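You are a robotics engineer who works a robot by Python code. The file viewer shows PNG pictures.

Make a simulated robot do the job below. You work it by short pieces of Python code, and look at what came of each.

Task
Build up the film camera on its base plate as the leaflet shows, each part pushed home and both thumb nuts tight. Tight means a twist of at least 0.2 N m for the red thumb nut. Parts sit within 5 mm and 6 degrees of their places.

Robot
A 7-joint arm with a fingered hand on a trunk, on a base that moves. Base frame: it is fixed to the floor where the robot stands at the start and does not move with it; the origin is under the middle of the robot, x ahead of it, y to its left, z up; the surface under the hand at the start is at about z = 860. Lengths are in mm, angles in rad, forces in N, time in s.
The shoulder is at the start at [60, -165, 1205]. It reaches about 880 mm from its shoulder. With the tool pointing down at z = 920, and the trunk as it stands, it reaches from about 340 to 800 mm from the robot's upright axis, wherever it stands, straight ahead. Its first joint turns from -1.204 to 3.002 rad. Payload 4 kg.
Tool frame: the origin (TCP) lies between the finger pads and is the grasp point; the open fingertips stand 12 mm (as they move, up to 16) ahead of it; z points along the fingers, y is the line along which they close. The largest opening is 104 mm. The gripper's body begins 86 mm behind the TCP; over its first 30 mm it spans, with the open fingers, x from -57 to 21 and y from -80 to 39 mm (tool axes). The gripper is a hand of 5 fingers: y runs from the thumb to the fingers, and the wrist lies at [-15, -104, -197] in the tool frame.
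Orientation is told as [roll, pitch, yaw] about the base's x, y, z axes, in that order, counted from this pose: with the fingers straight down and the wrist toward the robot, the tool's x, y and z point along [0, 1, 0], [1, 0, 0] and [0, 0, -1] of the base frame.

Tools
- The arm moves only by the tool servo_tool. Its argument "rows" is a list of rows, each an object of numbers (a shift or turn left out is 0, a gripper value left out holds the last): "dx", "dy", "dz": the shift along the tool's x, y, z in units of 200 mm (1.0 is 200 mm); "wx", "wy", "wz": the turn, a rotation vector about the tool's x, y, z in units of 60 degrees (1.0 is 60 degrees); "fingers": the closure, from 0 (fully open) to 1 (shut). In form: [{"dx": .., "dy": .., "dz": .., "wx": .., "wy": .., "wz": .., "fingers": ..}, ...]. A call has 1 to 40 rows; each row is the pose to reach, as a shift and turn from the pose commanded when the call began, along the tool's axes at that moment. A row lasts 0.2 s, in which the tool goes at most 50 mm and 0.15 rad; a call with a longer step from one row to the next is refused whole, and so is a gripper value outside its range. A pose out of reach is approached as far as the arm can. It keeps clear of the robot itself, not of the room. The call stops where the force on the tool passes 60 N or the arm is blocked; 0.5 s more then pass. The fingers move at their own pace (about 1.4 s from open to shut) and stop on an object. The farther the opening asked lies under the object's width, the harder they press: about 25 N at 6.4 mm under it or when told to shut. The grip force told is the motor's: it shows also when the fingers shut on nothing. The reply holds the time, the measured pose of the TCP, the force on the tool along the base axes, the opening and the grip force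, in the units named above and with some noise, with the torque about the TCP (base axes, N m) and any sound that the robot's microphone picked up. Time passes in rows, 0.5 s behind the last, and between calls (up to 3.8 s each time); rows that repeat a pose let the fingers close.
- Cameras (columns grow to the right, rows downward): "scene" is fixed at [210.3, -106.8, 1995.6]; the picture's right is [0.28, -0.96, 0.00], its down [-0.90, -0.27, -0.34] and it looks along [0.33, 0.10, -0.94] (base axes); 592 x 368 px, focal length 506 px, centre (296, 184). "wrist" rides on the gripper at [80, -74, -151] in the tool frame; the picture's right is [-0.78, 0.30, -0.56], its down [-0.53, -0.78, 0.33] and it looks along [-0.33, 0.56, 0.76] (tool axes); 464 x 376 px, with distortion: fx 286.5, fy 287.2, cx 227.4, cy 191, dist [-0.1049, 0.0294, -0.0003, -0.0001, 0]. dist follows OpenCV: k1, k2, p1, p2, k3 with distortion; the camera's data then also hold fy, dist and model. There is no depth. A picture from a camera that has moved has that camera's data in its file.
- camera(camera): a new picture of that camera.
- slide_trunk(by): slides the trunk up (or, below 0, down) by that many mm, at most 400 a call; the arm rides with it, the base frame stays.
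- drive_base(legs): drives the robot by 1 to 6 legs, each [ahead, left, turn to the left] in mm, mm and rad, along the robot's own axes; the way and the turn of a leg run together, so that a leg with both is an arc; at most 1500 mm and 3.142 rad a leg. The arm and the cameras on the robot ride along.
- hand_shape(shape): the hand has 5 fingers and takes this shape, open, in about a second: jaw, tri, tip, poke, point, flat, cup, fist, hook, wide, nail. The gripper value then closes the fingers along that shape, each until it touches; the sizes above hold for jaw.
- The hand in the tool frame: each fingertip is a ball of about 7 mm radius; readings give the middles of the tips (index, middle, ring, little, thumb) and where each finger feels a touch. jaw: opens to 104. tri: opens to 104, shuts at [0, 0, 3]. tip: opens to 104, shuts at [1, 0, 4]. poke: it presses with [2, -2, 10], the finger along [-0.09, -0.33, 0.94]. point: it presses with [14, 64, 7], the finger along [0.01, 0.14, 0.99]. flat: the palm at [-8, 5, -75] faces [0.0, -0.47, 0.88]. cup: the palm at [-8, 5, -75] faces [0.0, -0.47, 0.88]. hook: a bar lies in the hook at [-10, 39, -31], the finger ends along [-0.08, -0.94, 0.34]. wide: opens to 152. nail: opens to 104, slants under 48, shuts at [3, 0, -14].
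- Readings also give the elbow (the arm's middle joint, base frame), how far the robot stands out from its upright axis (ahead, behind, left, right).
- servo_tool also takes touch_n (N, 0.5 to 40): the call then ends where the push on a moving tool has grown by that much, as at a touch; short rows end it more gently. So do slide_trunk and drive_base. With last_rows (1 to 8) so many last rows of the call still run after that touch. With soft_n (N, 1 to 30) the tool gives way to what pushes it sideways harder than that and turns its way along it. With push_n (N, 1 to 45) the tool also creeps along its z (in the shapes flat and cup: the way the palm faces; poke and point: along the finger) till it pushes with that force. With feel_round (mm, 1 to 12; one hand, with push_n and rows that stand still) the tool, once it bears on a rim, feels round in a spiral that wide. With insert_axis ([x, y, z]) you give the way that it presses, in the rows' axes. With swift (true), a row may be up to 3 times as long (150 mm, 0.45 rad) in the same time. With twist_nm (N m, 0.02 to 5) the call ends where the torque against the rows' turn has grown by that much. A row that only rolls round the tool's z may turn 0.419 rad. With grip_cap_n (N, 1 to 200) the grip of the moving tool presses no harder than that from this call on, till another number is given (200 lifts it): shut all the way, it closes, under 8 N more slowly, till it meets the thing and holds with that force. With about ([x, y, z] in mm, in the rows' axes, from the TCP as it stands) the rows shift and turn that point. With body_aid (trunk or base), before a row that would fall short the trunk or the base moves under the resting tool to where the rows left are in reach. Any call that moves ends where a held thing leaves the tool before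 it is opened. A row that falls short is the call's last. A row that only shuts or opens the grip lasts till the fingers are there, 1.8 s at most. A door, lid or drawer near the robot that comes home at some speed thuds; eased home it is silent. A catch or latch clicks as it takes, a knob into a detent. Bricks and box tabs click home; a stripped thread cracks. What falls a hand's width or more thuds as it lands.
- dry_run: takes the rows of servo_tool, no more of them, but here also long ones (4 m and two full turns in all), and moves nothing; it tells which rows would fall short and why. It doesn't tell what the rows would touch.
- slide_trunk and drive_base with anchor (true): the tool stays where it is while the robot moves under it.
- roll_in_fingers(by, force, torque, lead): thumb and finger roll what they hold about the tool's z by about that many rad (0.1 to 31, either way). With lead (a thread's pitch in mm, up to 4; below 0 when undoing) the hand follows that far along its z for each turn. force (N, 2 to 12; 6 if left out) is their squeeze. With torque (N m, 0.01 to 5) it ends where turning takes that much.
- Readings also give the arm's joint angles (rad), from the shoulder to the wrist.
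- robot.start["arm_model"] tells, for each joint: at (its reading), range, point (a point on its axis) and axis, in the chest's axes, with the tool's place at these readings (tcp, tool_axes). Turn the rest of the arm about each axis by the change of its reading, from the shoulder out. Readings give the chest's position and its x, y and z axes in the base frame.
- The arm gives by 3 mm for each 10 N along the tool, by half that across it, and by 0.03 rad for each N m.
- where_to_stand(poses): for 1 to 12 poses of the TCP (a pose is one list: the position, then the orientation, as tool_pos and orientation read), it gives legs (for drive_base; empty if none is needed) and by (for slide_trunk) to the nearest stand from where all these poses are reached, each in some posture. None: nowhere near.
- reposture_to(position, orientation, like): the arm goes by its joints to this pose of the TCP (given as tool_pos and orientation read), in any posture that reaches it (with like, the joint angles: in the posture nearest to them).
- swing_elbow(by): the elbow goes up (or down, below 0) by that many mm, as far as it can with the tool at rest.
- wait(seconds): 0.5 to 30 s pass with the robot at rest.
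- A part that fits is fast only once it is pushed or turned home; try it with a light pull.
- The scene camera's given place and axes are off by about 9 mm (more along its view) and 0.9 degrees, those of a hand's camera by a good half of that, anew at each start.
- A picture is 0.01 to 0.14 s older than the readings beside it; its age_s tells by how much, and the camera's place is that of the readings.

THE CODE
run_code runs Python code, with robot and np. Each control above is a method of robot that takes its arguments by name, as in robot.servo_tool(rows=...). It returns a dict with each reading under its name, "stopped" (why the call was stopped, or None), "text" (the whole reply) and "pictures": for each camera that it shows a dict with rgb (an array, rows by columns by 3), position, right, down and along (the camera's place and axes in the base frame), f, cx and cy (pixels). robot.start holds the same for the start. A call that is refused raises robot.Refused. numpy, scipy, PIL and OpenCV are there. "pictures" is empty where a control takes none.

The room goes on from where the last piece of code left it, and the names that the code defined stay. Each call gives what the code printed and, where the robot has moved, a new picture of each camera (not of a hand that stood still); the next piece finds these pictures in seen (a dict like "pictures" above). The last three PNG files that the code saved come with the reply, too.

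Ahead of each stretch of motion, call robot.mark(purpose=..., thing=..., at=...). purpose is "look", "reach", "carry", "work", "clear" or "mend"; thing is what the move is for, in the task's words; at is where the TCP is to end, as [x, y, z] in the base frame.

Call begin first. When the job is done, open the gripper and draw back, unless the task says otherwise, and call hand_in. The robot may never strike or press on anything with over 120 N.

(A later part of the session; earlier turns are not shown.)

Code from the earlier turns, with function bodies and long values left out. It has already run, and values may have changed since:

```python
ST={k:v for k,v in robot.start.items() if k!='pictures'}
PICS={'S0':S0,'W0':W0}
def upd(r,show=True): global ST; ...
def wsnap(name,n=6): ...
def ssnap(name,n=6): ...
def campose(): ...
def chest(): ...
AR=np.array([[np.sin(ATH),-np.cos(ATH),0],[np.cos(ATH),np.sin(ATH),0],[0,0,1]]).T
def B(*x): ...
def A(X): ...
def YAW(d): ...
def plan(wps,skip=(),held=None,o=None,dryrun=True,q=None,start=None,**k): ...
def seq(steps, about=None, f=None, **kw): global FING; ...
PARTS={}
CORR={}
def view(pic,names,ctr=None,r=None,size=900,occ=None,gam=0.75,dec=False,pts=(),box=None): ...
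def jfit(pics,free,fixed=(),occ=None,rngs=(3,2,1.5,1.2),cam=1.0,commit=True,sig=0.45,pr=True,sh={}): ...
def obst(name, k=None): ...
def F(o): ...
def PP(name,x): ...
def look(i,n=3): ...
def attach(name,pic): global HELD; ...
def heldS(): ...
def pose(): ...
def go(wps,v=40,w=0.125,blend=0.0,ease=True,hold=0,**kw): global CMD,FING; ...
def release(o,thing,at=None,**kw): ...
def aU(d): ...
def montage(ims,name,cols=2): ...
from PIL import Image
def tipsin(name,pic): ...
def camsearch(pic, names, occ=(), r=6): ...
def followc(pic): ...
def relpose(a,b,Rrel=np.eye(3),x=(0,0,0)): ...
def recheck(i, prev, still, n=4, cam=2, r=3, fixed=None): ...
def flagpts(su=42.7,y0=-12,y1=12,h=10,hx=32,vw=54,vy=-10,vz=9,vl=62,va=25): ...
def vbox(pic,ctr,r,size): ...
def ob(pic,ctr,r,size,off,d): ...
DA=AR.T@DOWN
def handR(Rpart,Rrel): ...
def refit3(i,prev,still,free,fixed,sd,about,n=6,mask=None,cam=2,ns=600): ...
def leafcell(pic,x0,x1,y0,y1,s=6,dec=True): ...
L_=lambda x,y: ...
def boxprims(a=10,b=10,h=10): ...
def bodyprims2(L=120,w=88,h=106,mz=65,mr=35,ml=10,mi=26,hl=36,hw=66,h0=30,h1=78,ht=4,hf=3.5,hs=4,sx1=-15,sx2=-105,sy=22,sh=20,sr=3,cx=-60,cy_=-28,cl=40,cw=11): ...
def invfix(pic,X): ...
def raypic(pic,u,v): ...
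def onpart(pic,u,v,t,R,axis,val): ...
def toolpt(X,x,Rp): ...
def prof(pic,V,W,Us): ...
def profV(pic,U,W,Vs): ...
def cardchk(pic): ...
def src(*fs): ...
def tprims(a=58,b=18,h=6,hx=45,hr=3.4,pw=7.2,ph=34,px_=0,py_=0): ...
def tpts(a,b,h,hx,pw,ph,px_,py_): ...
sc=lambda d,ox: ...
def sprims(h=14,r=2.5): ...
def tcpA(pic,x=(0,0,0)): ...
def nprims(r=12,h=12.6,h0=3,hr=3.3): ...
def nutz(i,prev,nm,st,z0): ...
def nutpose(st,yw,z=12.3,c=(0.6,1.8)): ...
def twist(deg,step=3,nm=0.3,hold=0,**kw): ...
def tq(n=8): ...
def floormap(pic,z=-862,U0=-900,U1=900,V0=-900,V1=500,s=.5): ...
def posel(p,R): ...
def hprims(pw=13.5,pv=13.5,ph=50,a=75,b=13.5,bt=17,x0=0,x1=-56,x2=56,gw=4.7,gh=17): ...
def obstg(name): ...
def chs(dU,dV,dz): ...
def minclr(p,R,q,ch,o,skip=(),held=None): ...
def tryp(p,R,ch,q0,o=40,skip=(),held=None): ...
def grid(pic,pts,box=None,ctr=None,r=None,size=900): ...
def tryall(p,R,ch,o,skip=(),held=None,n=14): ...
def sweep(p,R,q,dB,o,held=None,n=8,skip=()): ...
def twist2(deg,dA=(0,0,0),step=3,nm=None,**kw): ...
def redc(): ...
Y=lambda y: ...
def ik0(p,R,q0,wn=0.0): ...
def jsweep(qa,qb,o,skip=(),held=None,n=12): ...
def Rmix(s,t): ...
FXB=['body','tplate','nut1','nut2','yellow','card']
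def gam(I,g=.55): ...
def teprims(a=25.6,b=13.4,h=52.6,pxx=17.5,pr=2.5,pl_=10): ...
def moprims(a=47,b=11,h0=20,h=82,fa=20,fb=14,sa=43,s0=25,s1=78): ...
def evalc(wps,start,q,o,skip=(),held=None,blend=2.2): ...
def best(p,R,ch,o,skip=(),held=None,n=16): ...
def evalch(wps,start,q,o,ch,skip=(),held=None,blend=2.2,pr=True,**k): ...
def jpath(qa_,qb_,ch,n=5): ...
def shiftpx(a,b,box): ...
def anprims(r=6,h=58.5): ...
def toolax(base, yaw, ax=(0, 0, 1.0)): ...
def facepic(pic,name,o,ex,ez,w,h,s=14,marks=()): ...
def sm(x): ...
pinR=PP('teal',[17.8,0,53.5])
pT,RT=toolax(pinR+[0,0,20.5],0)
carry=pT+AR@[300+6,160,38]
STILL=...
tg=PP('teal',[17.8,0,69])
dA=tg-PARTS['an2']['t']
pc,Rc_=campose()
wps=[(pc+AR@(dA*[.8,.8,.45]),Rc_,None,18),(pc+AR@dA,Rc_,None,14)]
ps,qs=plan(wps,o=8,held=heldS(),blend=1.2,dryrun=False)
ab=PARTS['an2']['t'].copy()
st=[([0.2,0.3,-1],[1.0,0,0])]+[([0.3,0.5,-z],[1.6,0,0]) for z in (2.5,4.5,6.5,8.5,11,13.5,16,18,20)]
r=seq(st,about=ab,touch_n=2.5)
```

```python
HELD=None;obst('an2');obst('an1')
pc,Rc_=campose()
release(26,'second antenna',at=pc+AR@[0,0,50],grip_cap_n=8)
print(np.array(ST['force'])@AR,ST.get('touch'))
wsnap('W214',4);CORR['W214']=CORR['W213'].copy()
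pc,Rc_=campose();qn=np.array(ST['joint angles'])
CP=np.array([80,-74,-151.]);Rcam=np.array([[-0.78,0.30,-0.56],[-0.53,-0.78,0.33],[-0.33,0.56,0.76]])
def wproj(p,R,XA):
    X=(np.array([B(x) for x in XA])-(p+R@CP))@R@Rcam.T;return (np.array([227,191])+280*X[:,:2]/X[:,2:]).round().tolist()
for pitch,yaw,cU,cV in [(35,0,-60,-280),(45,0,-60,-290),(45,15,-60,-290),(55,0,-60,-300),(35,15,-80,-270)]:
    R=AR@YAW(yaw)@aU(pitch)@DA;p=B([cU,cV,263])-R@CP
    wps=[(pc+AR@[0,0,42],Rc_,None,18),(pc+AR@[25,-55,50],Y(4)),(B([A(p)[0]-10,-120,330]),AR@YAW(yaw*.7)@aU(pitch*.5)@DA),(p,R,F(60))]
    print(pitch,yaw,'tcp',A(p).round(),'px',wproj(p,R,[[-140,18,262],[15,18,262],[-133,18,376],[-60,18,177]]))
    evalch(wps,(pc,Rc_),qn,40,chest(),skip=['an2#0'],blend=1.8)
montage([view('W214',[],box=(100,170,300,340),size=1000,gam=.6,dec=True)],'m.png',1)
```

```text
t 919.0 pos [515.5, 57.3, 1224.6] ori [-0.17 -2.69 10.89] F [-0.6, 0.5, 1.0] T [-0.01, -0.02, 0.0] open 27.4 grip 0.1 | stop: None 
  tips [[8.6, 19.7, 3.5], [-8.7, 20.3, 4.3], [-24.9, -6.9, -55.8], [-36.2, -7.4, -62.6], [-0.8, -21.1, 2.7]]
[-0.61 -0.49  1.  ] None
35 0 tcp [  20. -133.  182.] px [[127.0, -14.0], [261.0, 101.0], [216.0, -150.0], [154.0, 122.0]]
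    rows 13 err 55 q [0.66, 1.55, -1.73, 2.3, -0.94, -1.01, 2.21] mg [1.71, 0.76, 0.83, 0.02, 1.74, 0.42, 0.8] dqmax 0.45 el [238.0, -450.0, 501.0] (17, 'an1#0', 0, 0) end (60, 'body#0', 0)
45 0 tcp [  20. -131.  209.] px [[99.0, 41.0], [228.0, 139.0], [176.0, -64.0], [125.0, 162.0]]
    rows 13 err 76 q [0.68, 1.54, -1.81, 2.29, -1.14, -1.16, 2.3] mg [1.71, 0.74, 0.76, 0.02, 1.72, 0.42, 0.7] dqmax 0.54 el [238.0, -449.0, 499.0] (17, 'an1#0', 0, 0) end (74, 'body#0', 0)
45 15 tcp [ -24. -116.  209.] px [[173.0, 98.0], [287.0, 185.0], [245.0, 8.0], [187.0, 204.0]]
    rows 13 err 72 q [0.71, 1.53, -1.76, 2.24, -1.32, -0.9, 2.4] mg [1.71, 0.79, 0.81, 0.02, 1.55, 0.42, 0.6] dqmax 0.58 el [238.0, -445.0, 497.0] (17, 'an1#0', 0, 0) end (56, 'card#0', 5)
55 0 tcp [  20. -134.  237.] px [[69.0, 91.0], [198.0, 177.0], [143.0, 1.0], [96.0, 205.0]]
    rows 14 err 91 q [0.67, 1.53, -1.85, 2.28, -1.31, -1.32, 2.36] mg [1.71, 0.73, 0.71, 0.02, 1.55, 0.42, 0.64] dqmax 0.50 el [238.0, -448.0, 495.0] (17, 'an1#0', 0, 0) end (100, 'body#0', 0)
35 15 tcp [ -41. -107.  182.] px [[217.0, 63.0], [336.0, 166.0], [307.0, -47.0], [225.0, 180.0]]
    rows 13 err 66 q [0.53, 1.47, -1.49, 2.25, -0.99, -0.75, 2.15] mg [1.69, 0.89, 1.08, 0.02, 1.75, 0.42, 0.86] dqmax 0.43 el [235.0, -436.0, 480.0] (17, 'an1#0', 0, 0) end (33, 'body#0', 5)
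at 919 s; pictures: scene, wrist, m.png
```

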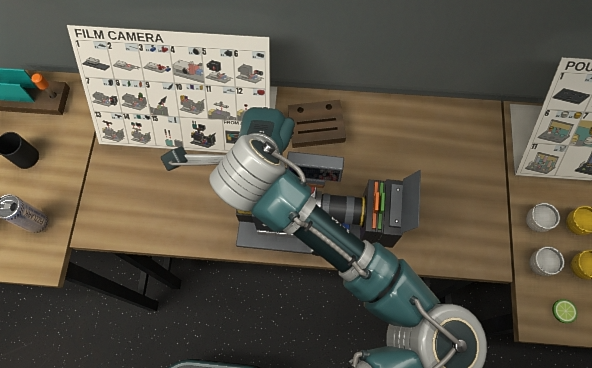

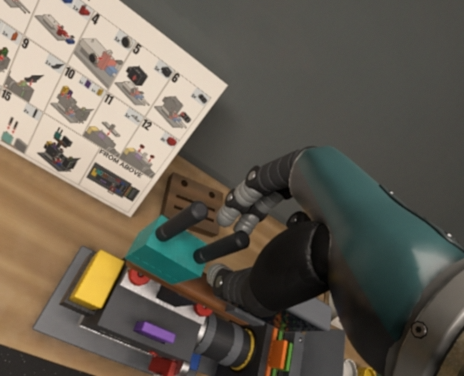

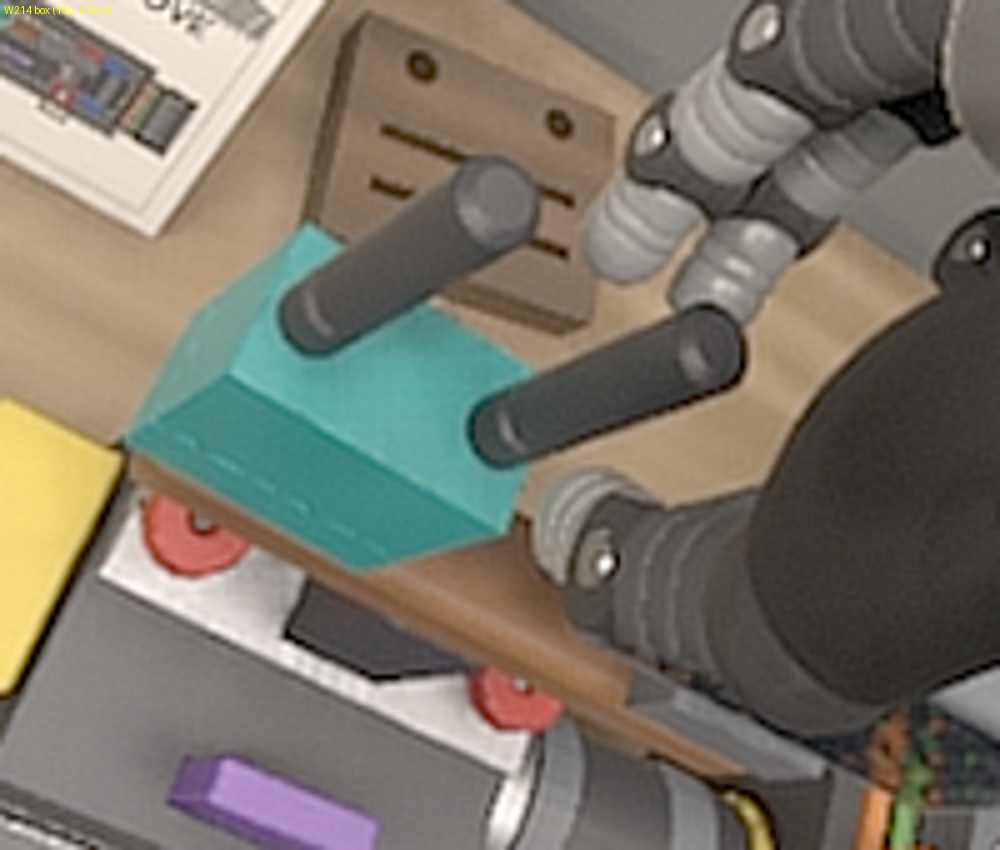

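```python
wps=[(pc+AR@[0,0,46],Rc_,None,18)]
ps,qs=plan(wps,o=27,blend=1.2,dryrun=False);sweep(ps[-1][0],ps[-1][1],qs[-1],[0,-160,0],27)
ch=chs(0,-160,0);p1=ps[-1][0]+AR@[0,-160,0]
for pitch,yaw,cU,cV in [(55,0,-60,-290),(60,0,-70,-300),(55,8,-70,-290)]:
    R=AR@YAW(yaw)@aU(pitch)@DA;p=B([cU,cV,263])-R@CP
    print(pitch,yaw,'tcp',A(p).round(),'px',wproj(p,R,[[-140,18,262],[15,18,262],[-133,18,376],[-60,18,177]]))
    evalch([(p,R,F(60))],(p1,Rc_),qs[-1],60,ch,blend=1.8)
```

```text
rows 4 err 0.0 q [1.28, 0.95, -0.96, 2.06, 1.0, -1.59, 0.94] margin [1.69, 1.35, 1.6, 0.43, 1.87, 0.41, 2.05] elbowA [ 165.57 -258.44  474.13]
clear: [('an2#0', 1, 'row0', 's5'), ('an1#0', 13, 'row0', 's0'), ('teal#2', 34, 'row0', 's5'), ('monitor#0', 35, 'row0', 's5'), ('teal#1', 39, 'row0', 's0')]
sweep [(24, 'an2#0', 5), (22, 'an2#0', 5), (29, 'an2#0', 0), (46, 'an2#0', 0), (65, 'an2#0', 1), (84, 'an2#0', 1), (104, 'an2#0', 1), (126, 'an2#0', 1)] elbow end [ 166. -418.  474.]
55 0 tcp [  20. -124.  237.] px [[67.0, 89.0], [200.0, 179.0], [143.0, -3.0], [94.0, 207.0]]
    rows 10 err 0 q [0.35, 1.23, -1.01, 1.95, -1.05, -0.85, 2.19] mg [1.5, 1.26, 1.52, 0.27, 1.81, 0.46, 0.81] dqmax 0.34 el [214.0, -570.0, 407.0] (94, 'monitor#1', 5, 7) end (94, 'monitor#1', 0)
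60 0 tcp [  10. -132.  252.] px [[62.0, 120.0], [192.0, 202.0], [135.0, 35.0], [88.0, 234.0]]
    rows 10 err 0 q [0.35, 1.23, -1.04, 1.97, -1.15, -0.94, 2.23] mg [1.5, 1.26, 1.52, 0.23, 1.72, 0.46, 0.77] dqmax 0.34 el [213.0, -570.0, 405.0] (104, 'monitor#0', 5, 4) end (105, 'body#0', 17)
55 8 tcp [ -14. -114.  237.] px [[119.0, 124.0], [240.0, 205.0], [188.0, 38.0], [139.0, 233.0]]
    rows 10 err 0 q [0.26, 1.16, -0.85, 1.91, -1.16, -0.65, 2.22] mg [1.41, 1.29, 1.54, 0.29, 1.7, 0.46, 0.78] dqmax 0.38 el [205.0, -573.0, 384.0] (77, 'card#0', 0, 9) end (77, 'card#0', 0)
at 919 s; pictures: none, as the robot has not moved
```

```python
r=go(wps,blend=1.2,touch_n=4)
p_,R_=pose()
if not r['stopped'] and A(p_)[2]>402:
    robot.mark(purpose='clear',thing='film camera',at=(p_+AR@[0,-160,0]).round().tolist())
    r=upd(robot.drive_base(legs=[[-160,0,0]]));CMD=None;print(r['stopped'],A(pose()[0]),ST['robot x, y, heading'])
    ssnap('S215',6)
    R=AR@aU(57)@DA;p=B([-62,-292,262])-R@CP
    wps=[(p,R,0.0)]
    ps,qs=plan(wps,o=104,blend=1.8,w=0.1)
```

```text
t 921.3 pos [515.5, 60.6, 1268.7] ori [-0.17 -2.69 10.89] F [0.2, -0.6, -0.2] T [0.0, 0.05, 0.0] open 27.4 grip 0.1 | stop: None 
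  atA [-98.73  14.96 407.34] errA [-1.85  0.74 -0.56] [ 0.02 -0.07 -0.01] FA [ 0.63  0.08 -0.2 ] q [1.243, 0.923, -0.915, 2.075, 0.974, -1.632, 0.935]
t 923.4 pos [357.7, 29.0, 1270.5] ori [-0.17 -2.75 10.83] F [0.9, -0.5, -0.2] T [-0.03, 0.0, -0.01] open 27.4 grip 0.0 | stop: None 
None [ -97.99 -145.09  407.72] [-205.7, 89.7, 0.197]
rows 12 err 0.0 q [0.28, 1.21, -0.93, 1.95, -1.1, -0.85, 2.2] margin [1.44, 1.27, 1.58, 0.26, 1.76, 0.42, 0.8] elbowA [ 212.1  -575.5   398.42]
clear: [('monitor#0', 80, 'row6', 's5'), ('monitor#1', 84, 'row9', 's5'), ('an2#0', 86, 'row2', 's0'), ('handle#1', 90, 'row11', 's0'), ('teal#0', 94, 'row5', 's0')]
every row is in reach
at 923 s; pictures: scene, wrist
```

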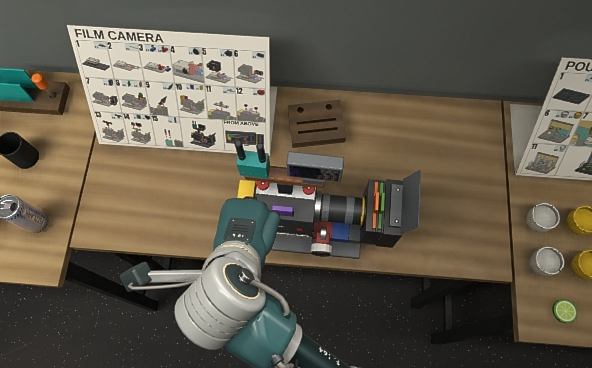

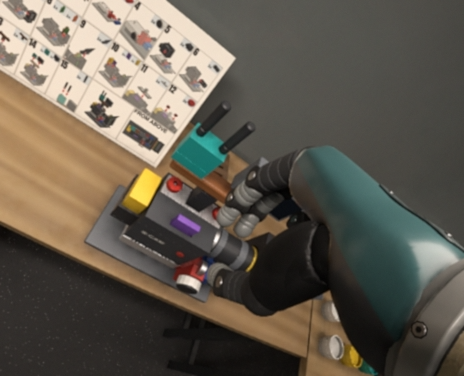

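```python
wsnap('W215',4)
robot.mark(purpose='look',thing='teal box and monitor on the handle',at=p.round().tolist())
r=go(wps,blend=1.8,w=0.1)
pics=look(216,8);CORR['S216']=CORR['S207'].copy();CORR['W216']=np.zeros(6)
ALL=['handle','teal','monitor','an1','an2','yellow','body','tplate','nut1','nut2','card']
camsearch('W216',ALL,[],r=7);print(A(PICS['W216']['position']))
montage([view('W216',[],size=1392)],'m.png',1)
```

```text
t 926.7 pos [400.0, -80.6, 1103.3] ori [ -0.17 -56.89  11.23] F [0.2, 0.2, -0.8] T [0.01, 0.0, 0.02] open 97.7 grip 0.1 | stop: None 
  atA [  17.06 -124.88  241.  ] errA [-0.94  0.17 -0.82] [-0.13  0.01  0.01] FA [-0.16  0.23 -0.8 ] q [0.278, 1.208, -0.929, 1.957, -1.093, -0.852, 2.178]
camsearch W216 [-0.9  0.1  0.6  0.   0.   0. ] score 4.60
[ -63.42 -291.44  262.2 ]
at 935 s; pictures: scene, wrist, m.png
```

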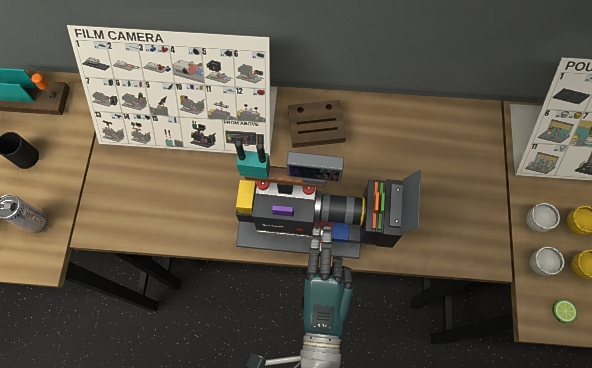

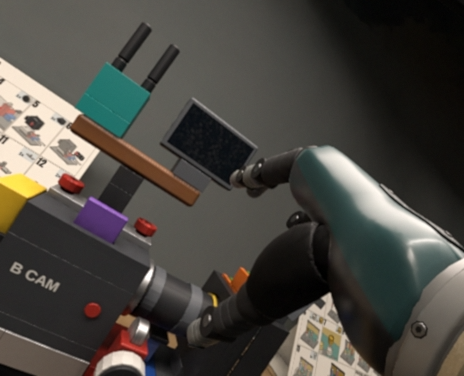

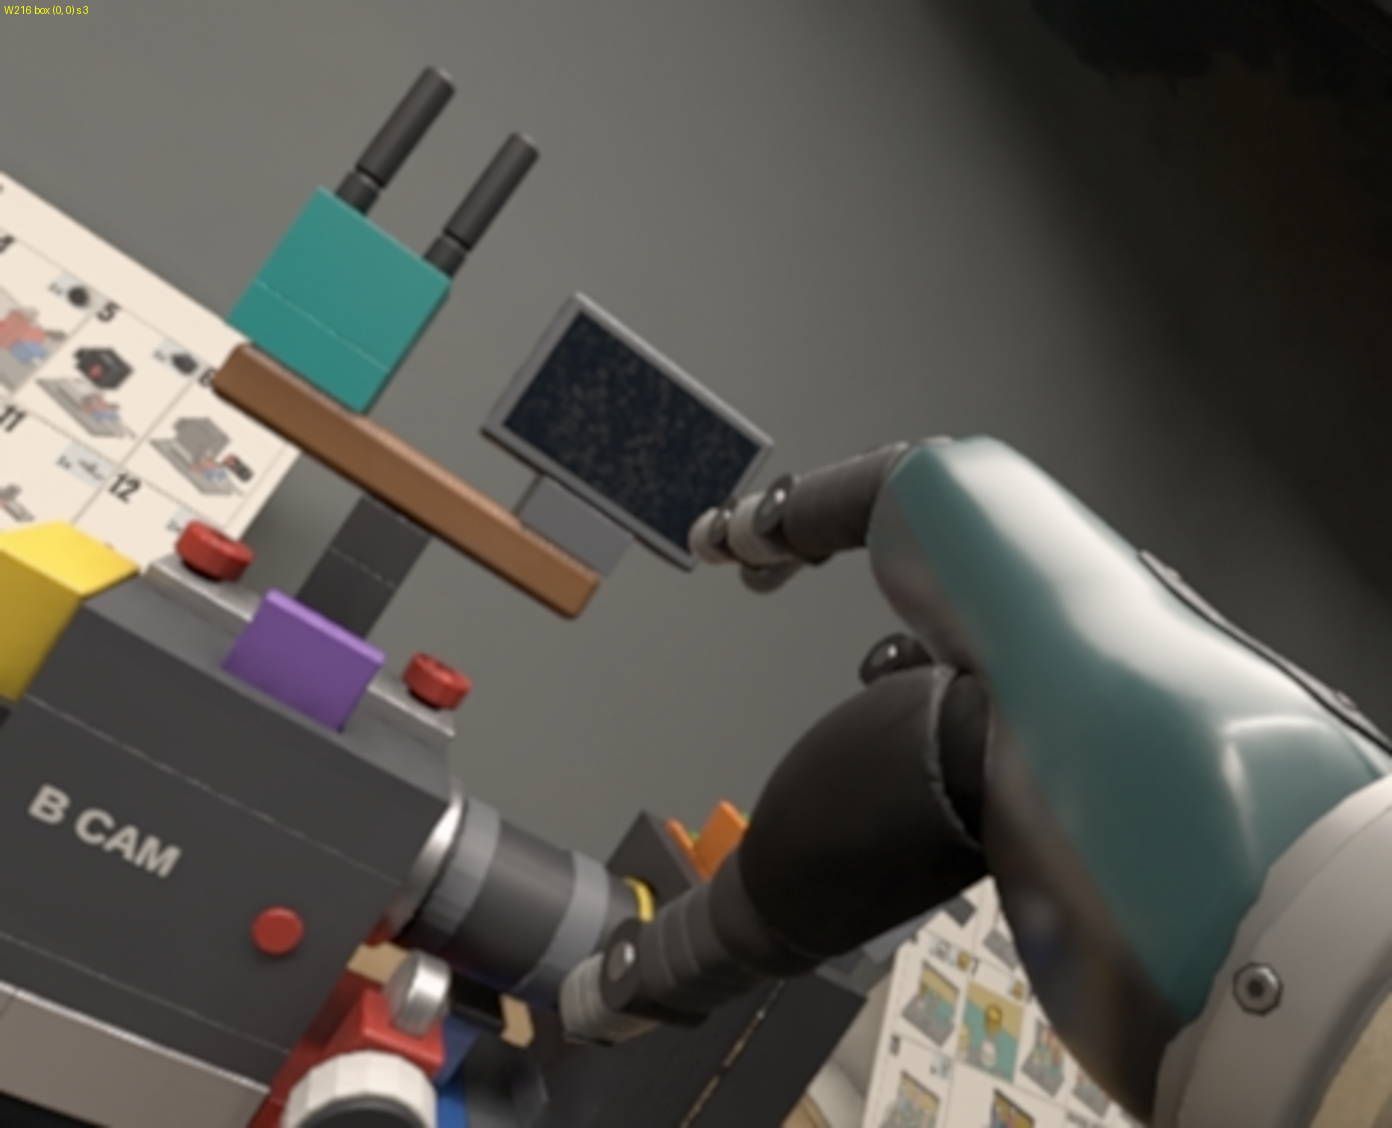

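```python
PARTS['ref']=dict(prims=[],t=np.zeros(3),R=np.eye(3))
I1=facepic('W216','ref',[-160,4,170],[1,0,0],[0,0,1],220,220,s=5,marks=range(180,390,20));del PARTS['ref']
print([k for k in PARTS])
FR=[k for k in ['base','mbox','flag','lens','red','blue','knob','green','orange'] if k in PARTS]
I2=view('S216',[],box=(225,130,435,270),size=1260,dec=True)
montage([I1],'m.png',1)
montage([I2,view('S216',FR,box=(225,130,435,270),size=1260)],'m2.png',1)
s0=robot.start['pictures']['scene']['rgb'];s1=PICS['S216']['fl']
Image.fromarray(np.concatenate([np.asarray(s0,np.uint8),np.clip(s1,0,255).astype(np.uint8)],0)).resize((1184,1472),Image.BICUBIC).save('a.png')
for nm,box in [('mbox',(366,185,392,238)),('flag',(400,172,422,228)),('blue',(334,222,362,244)),('lens',(328,196,364,222)),('rack',(288,102,346,148)),('leaflet',(180,60,270,150))]:
    for a in ['S163','S185']:
        try: s,c_=shiftpx(a,'S215',box);print(nm,a,s.round(2),round(c_,3))
        except Exception as e: print(nm,a,'x')
```

```text
['base', 'rodN', 'rodF', 'red', 'blue', 'mbox', 'knob', 'body', 'lens', 'orange', 'green', 'rack', 'flag', 'yellow', 'card', 'tplate', 'nut1', 'stL', 'stR', 'nut0', 'nut2', 'handle', 'teal', 'monitor', 'an1', 'an2']
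mbox S163 [-7.47 36.79] 0.262
mbox S185 [0.09 0.02] 0.991
flag S163 [-0.38  0.1 ] 0.637
flag S185 [ 0.08 -0.  ] 0.951
blue S163 [0.22 0.16] 0.864
blue S185 [0.19 0.06] 0.957
lens S163 [-2.1   6.76] 0.424
lens S185 [-0.02 -0.  ] 0.998
rack S163 [-0.03 -0.02] 0.932
rack S185 [0.01 0.01] 0.998
leaflet S163 [-0.02 -0.01] 0.956
leaflet S185 [-0.02 -0.01] 0.956
at 935 s; pictures: m.png, m2.png, a.png
```

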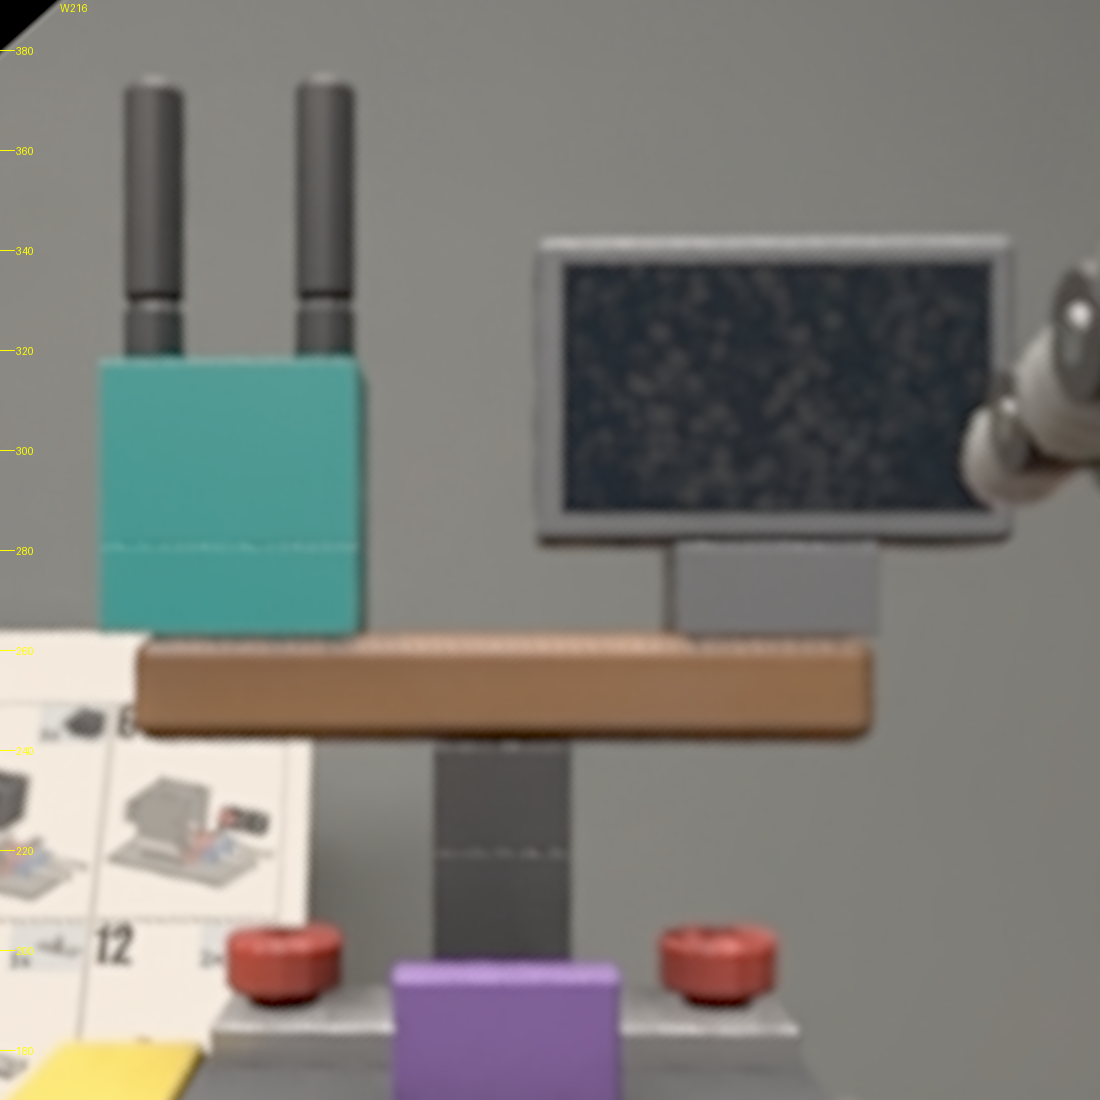

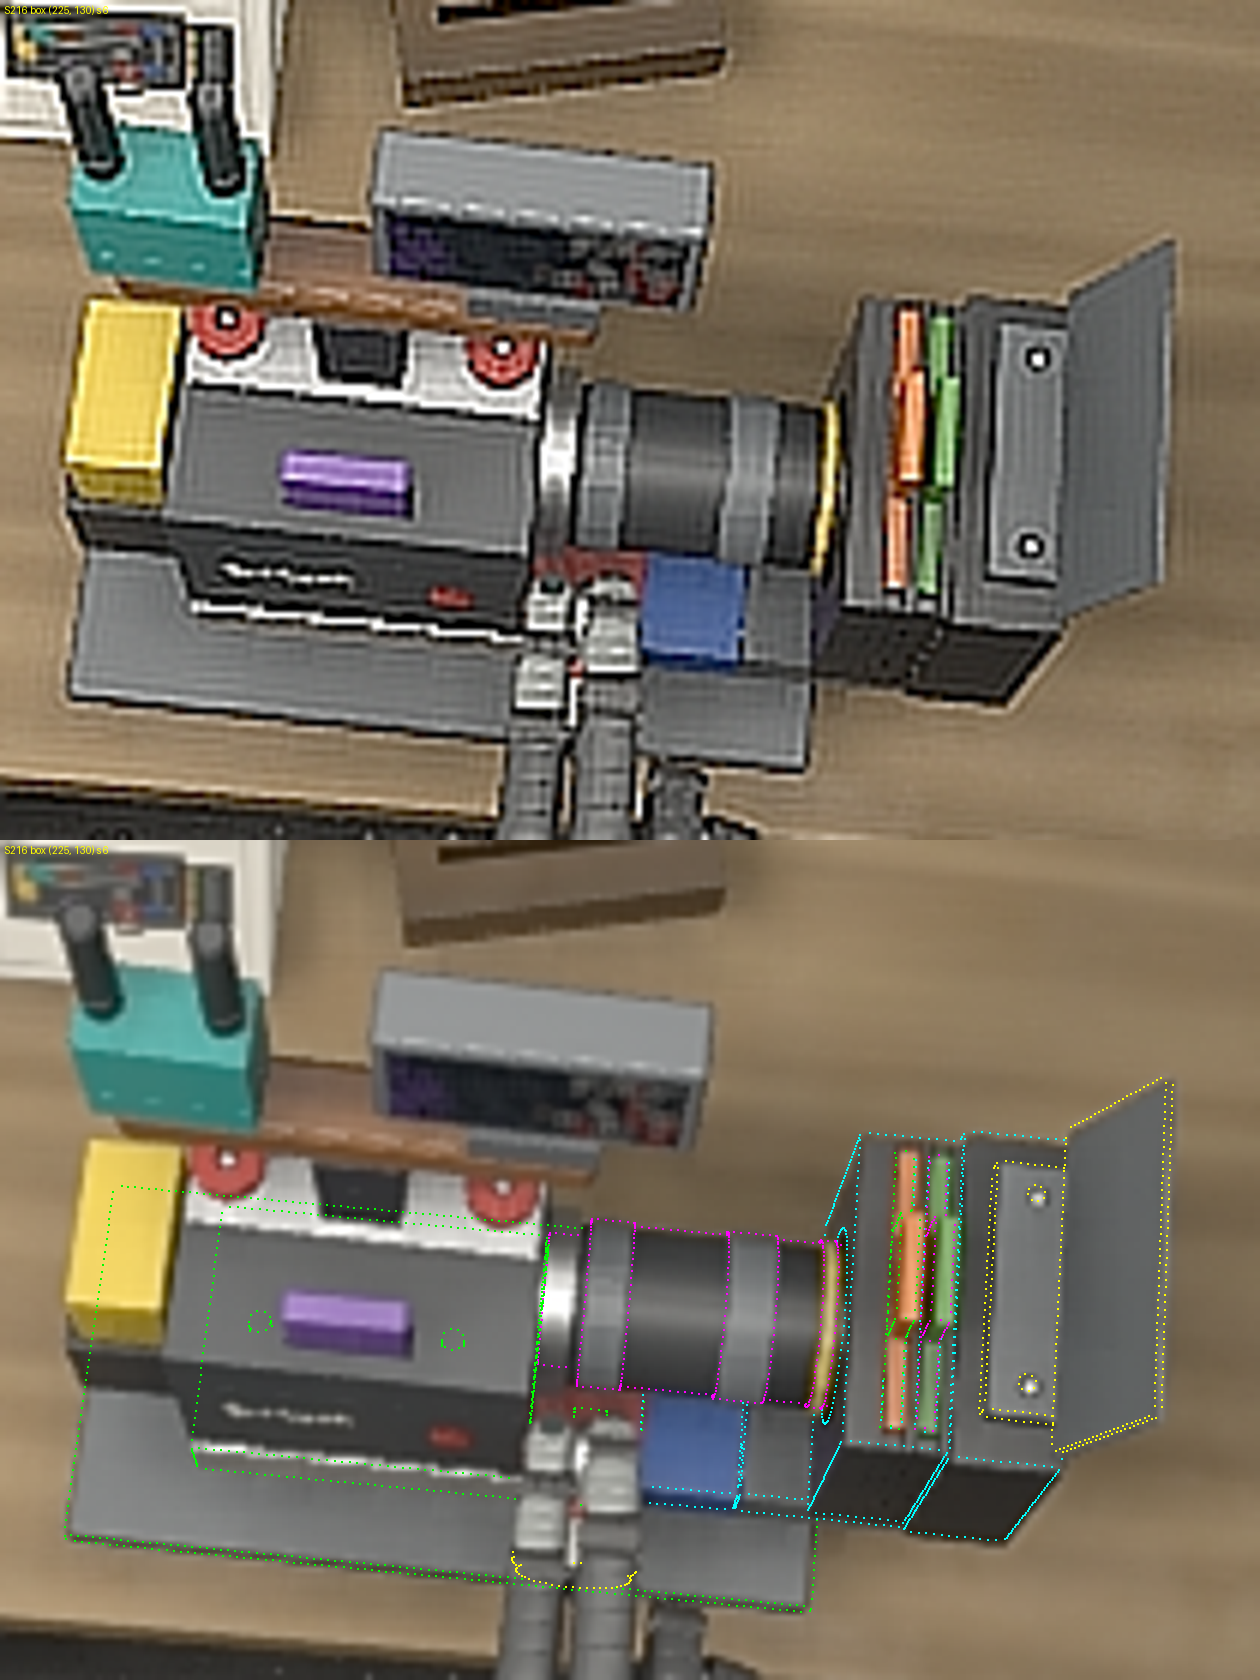

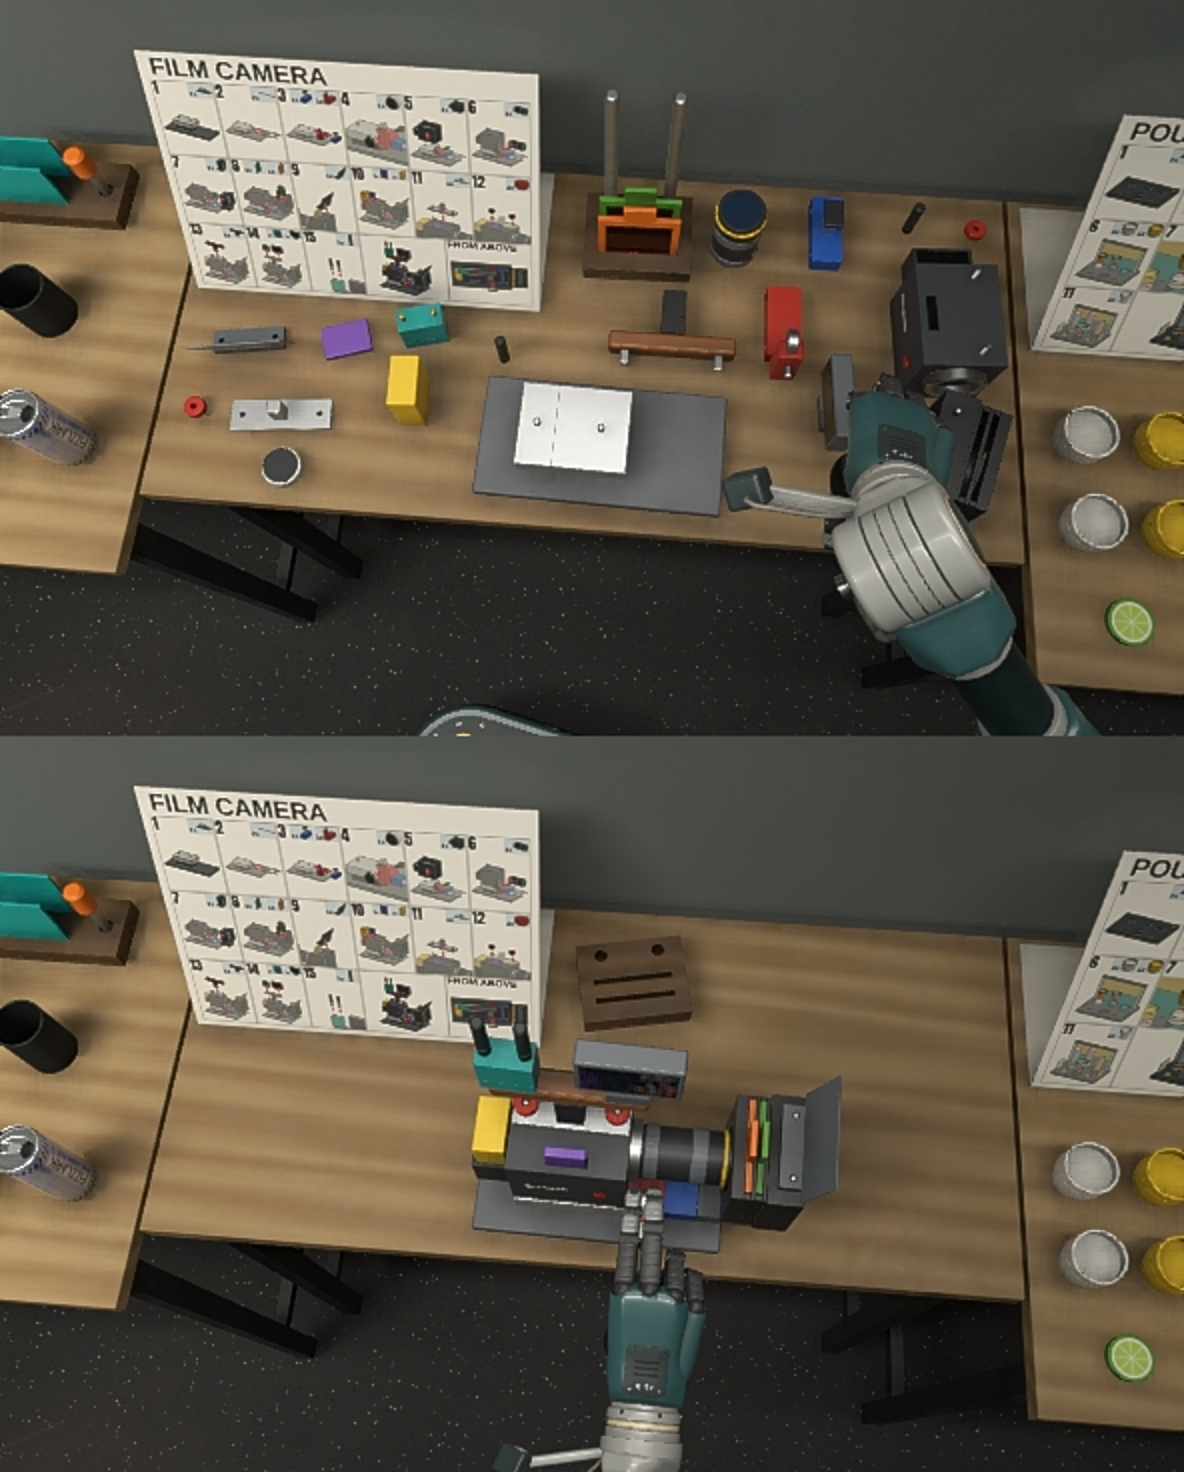

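Request:
hand_in()

```text
Handed in.
```

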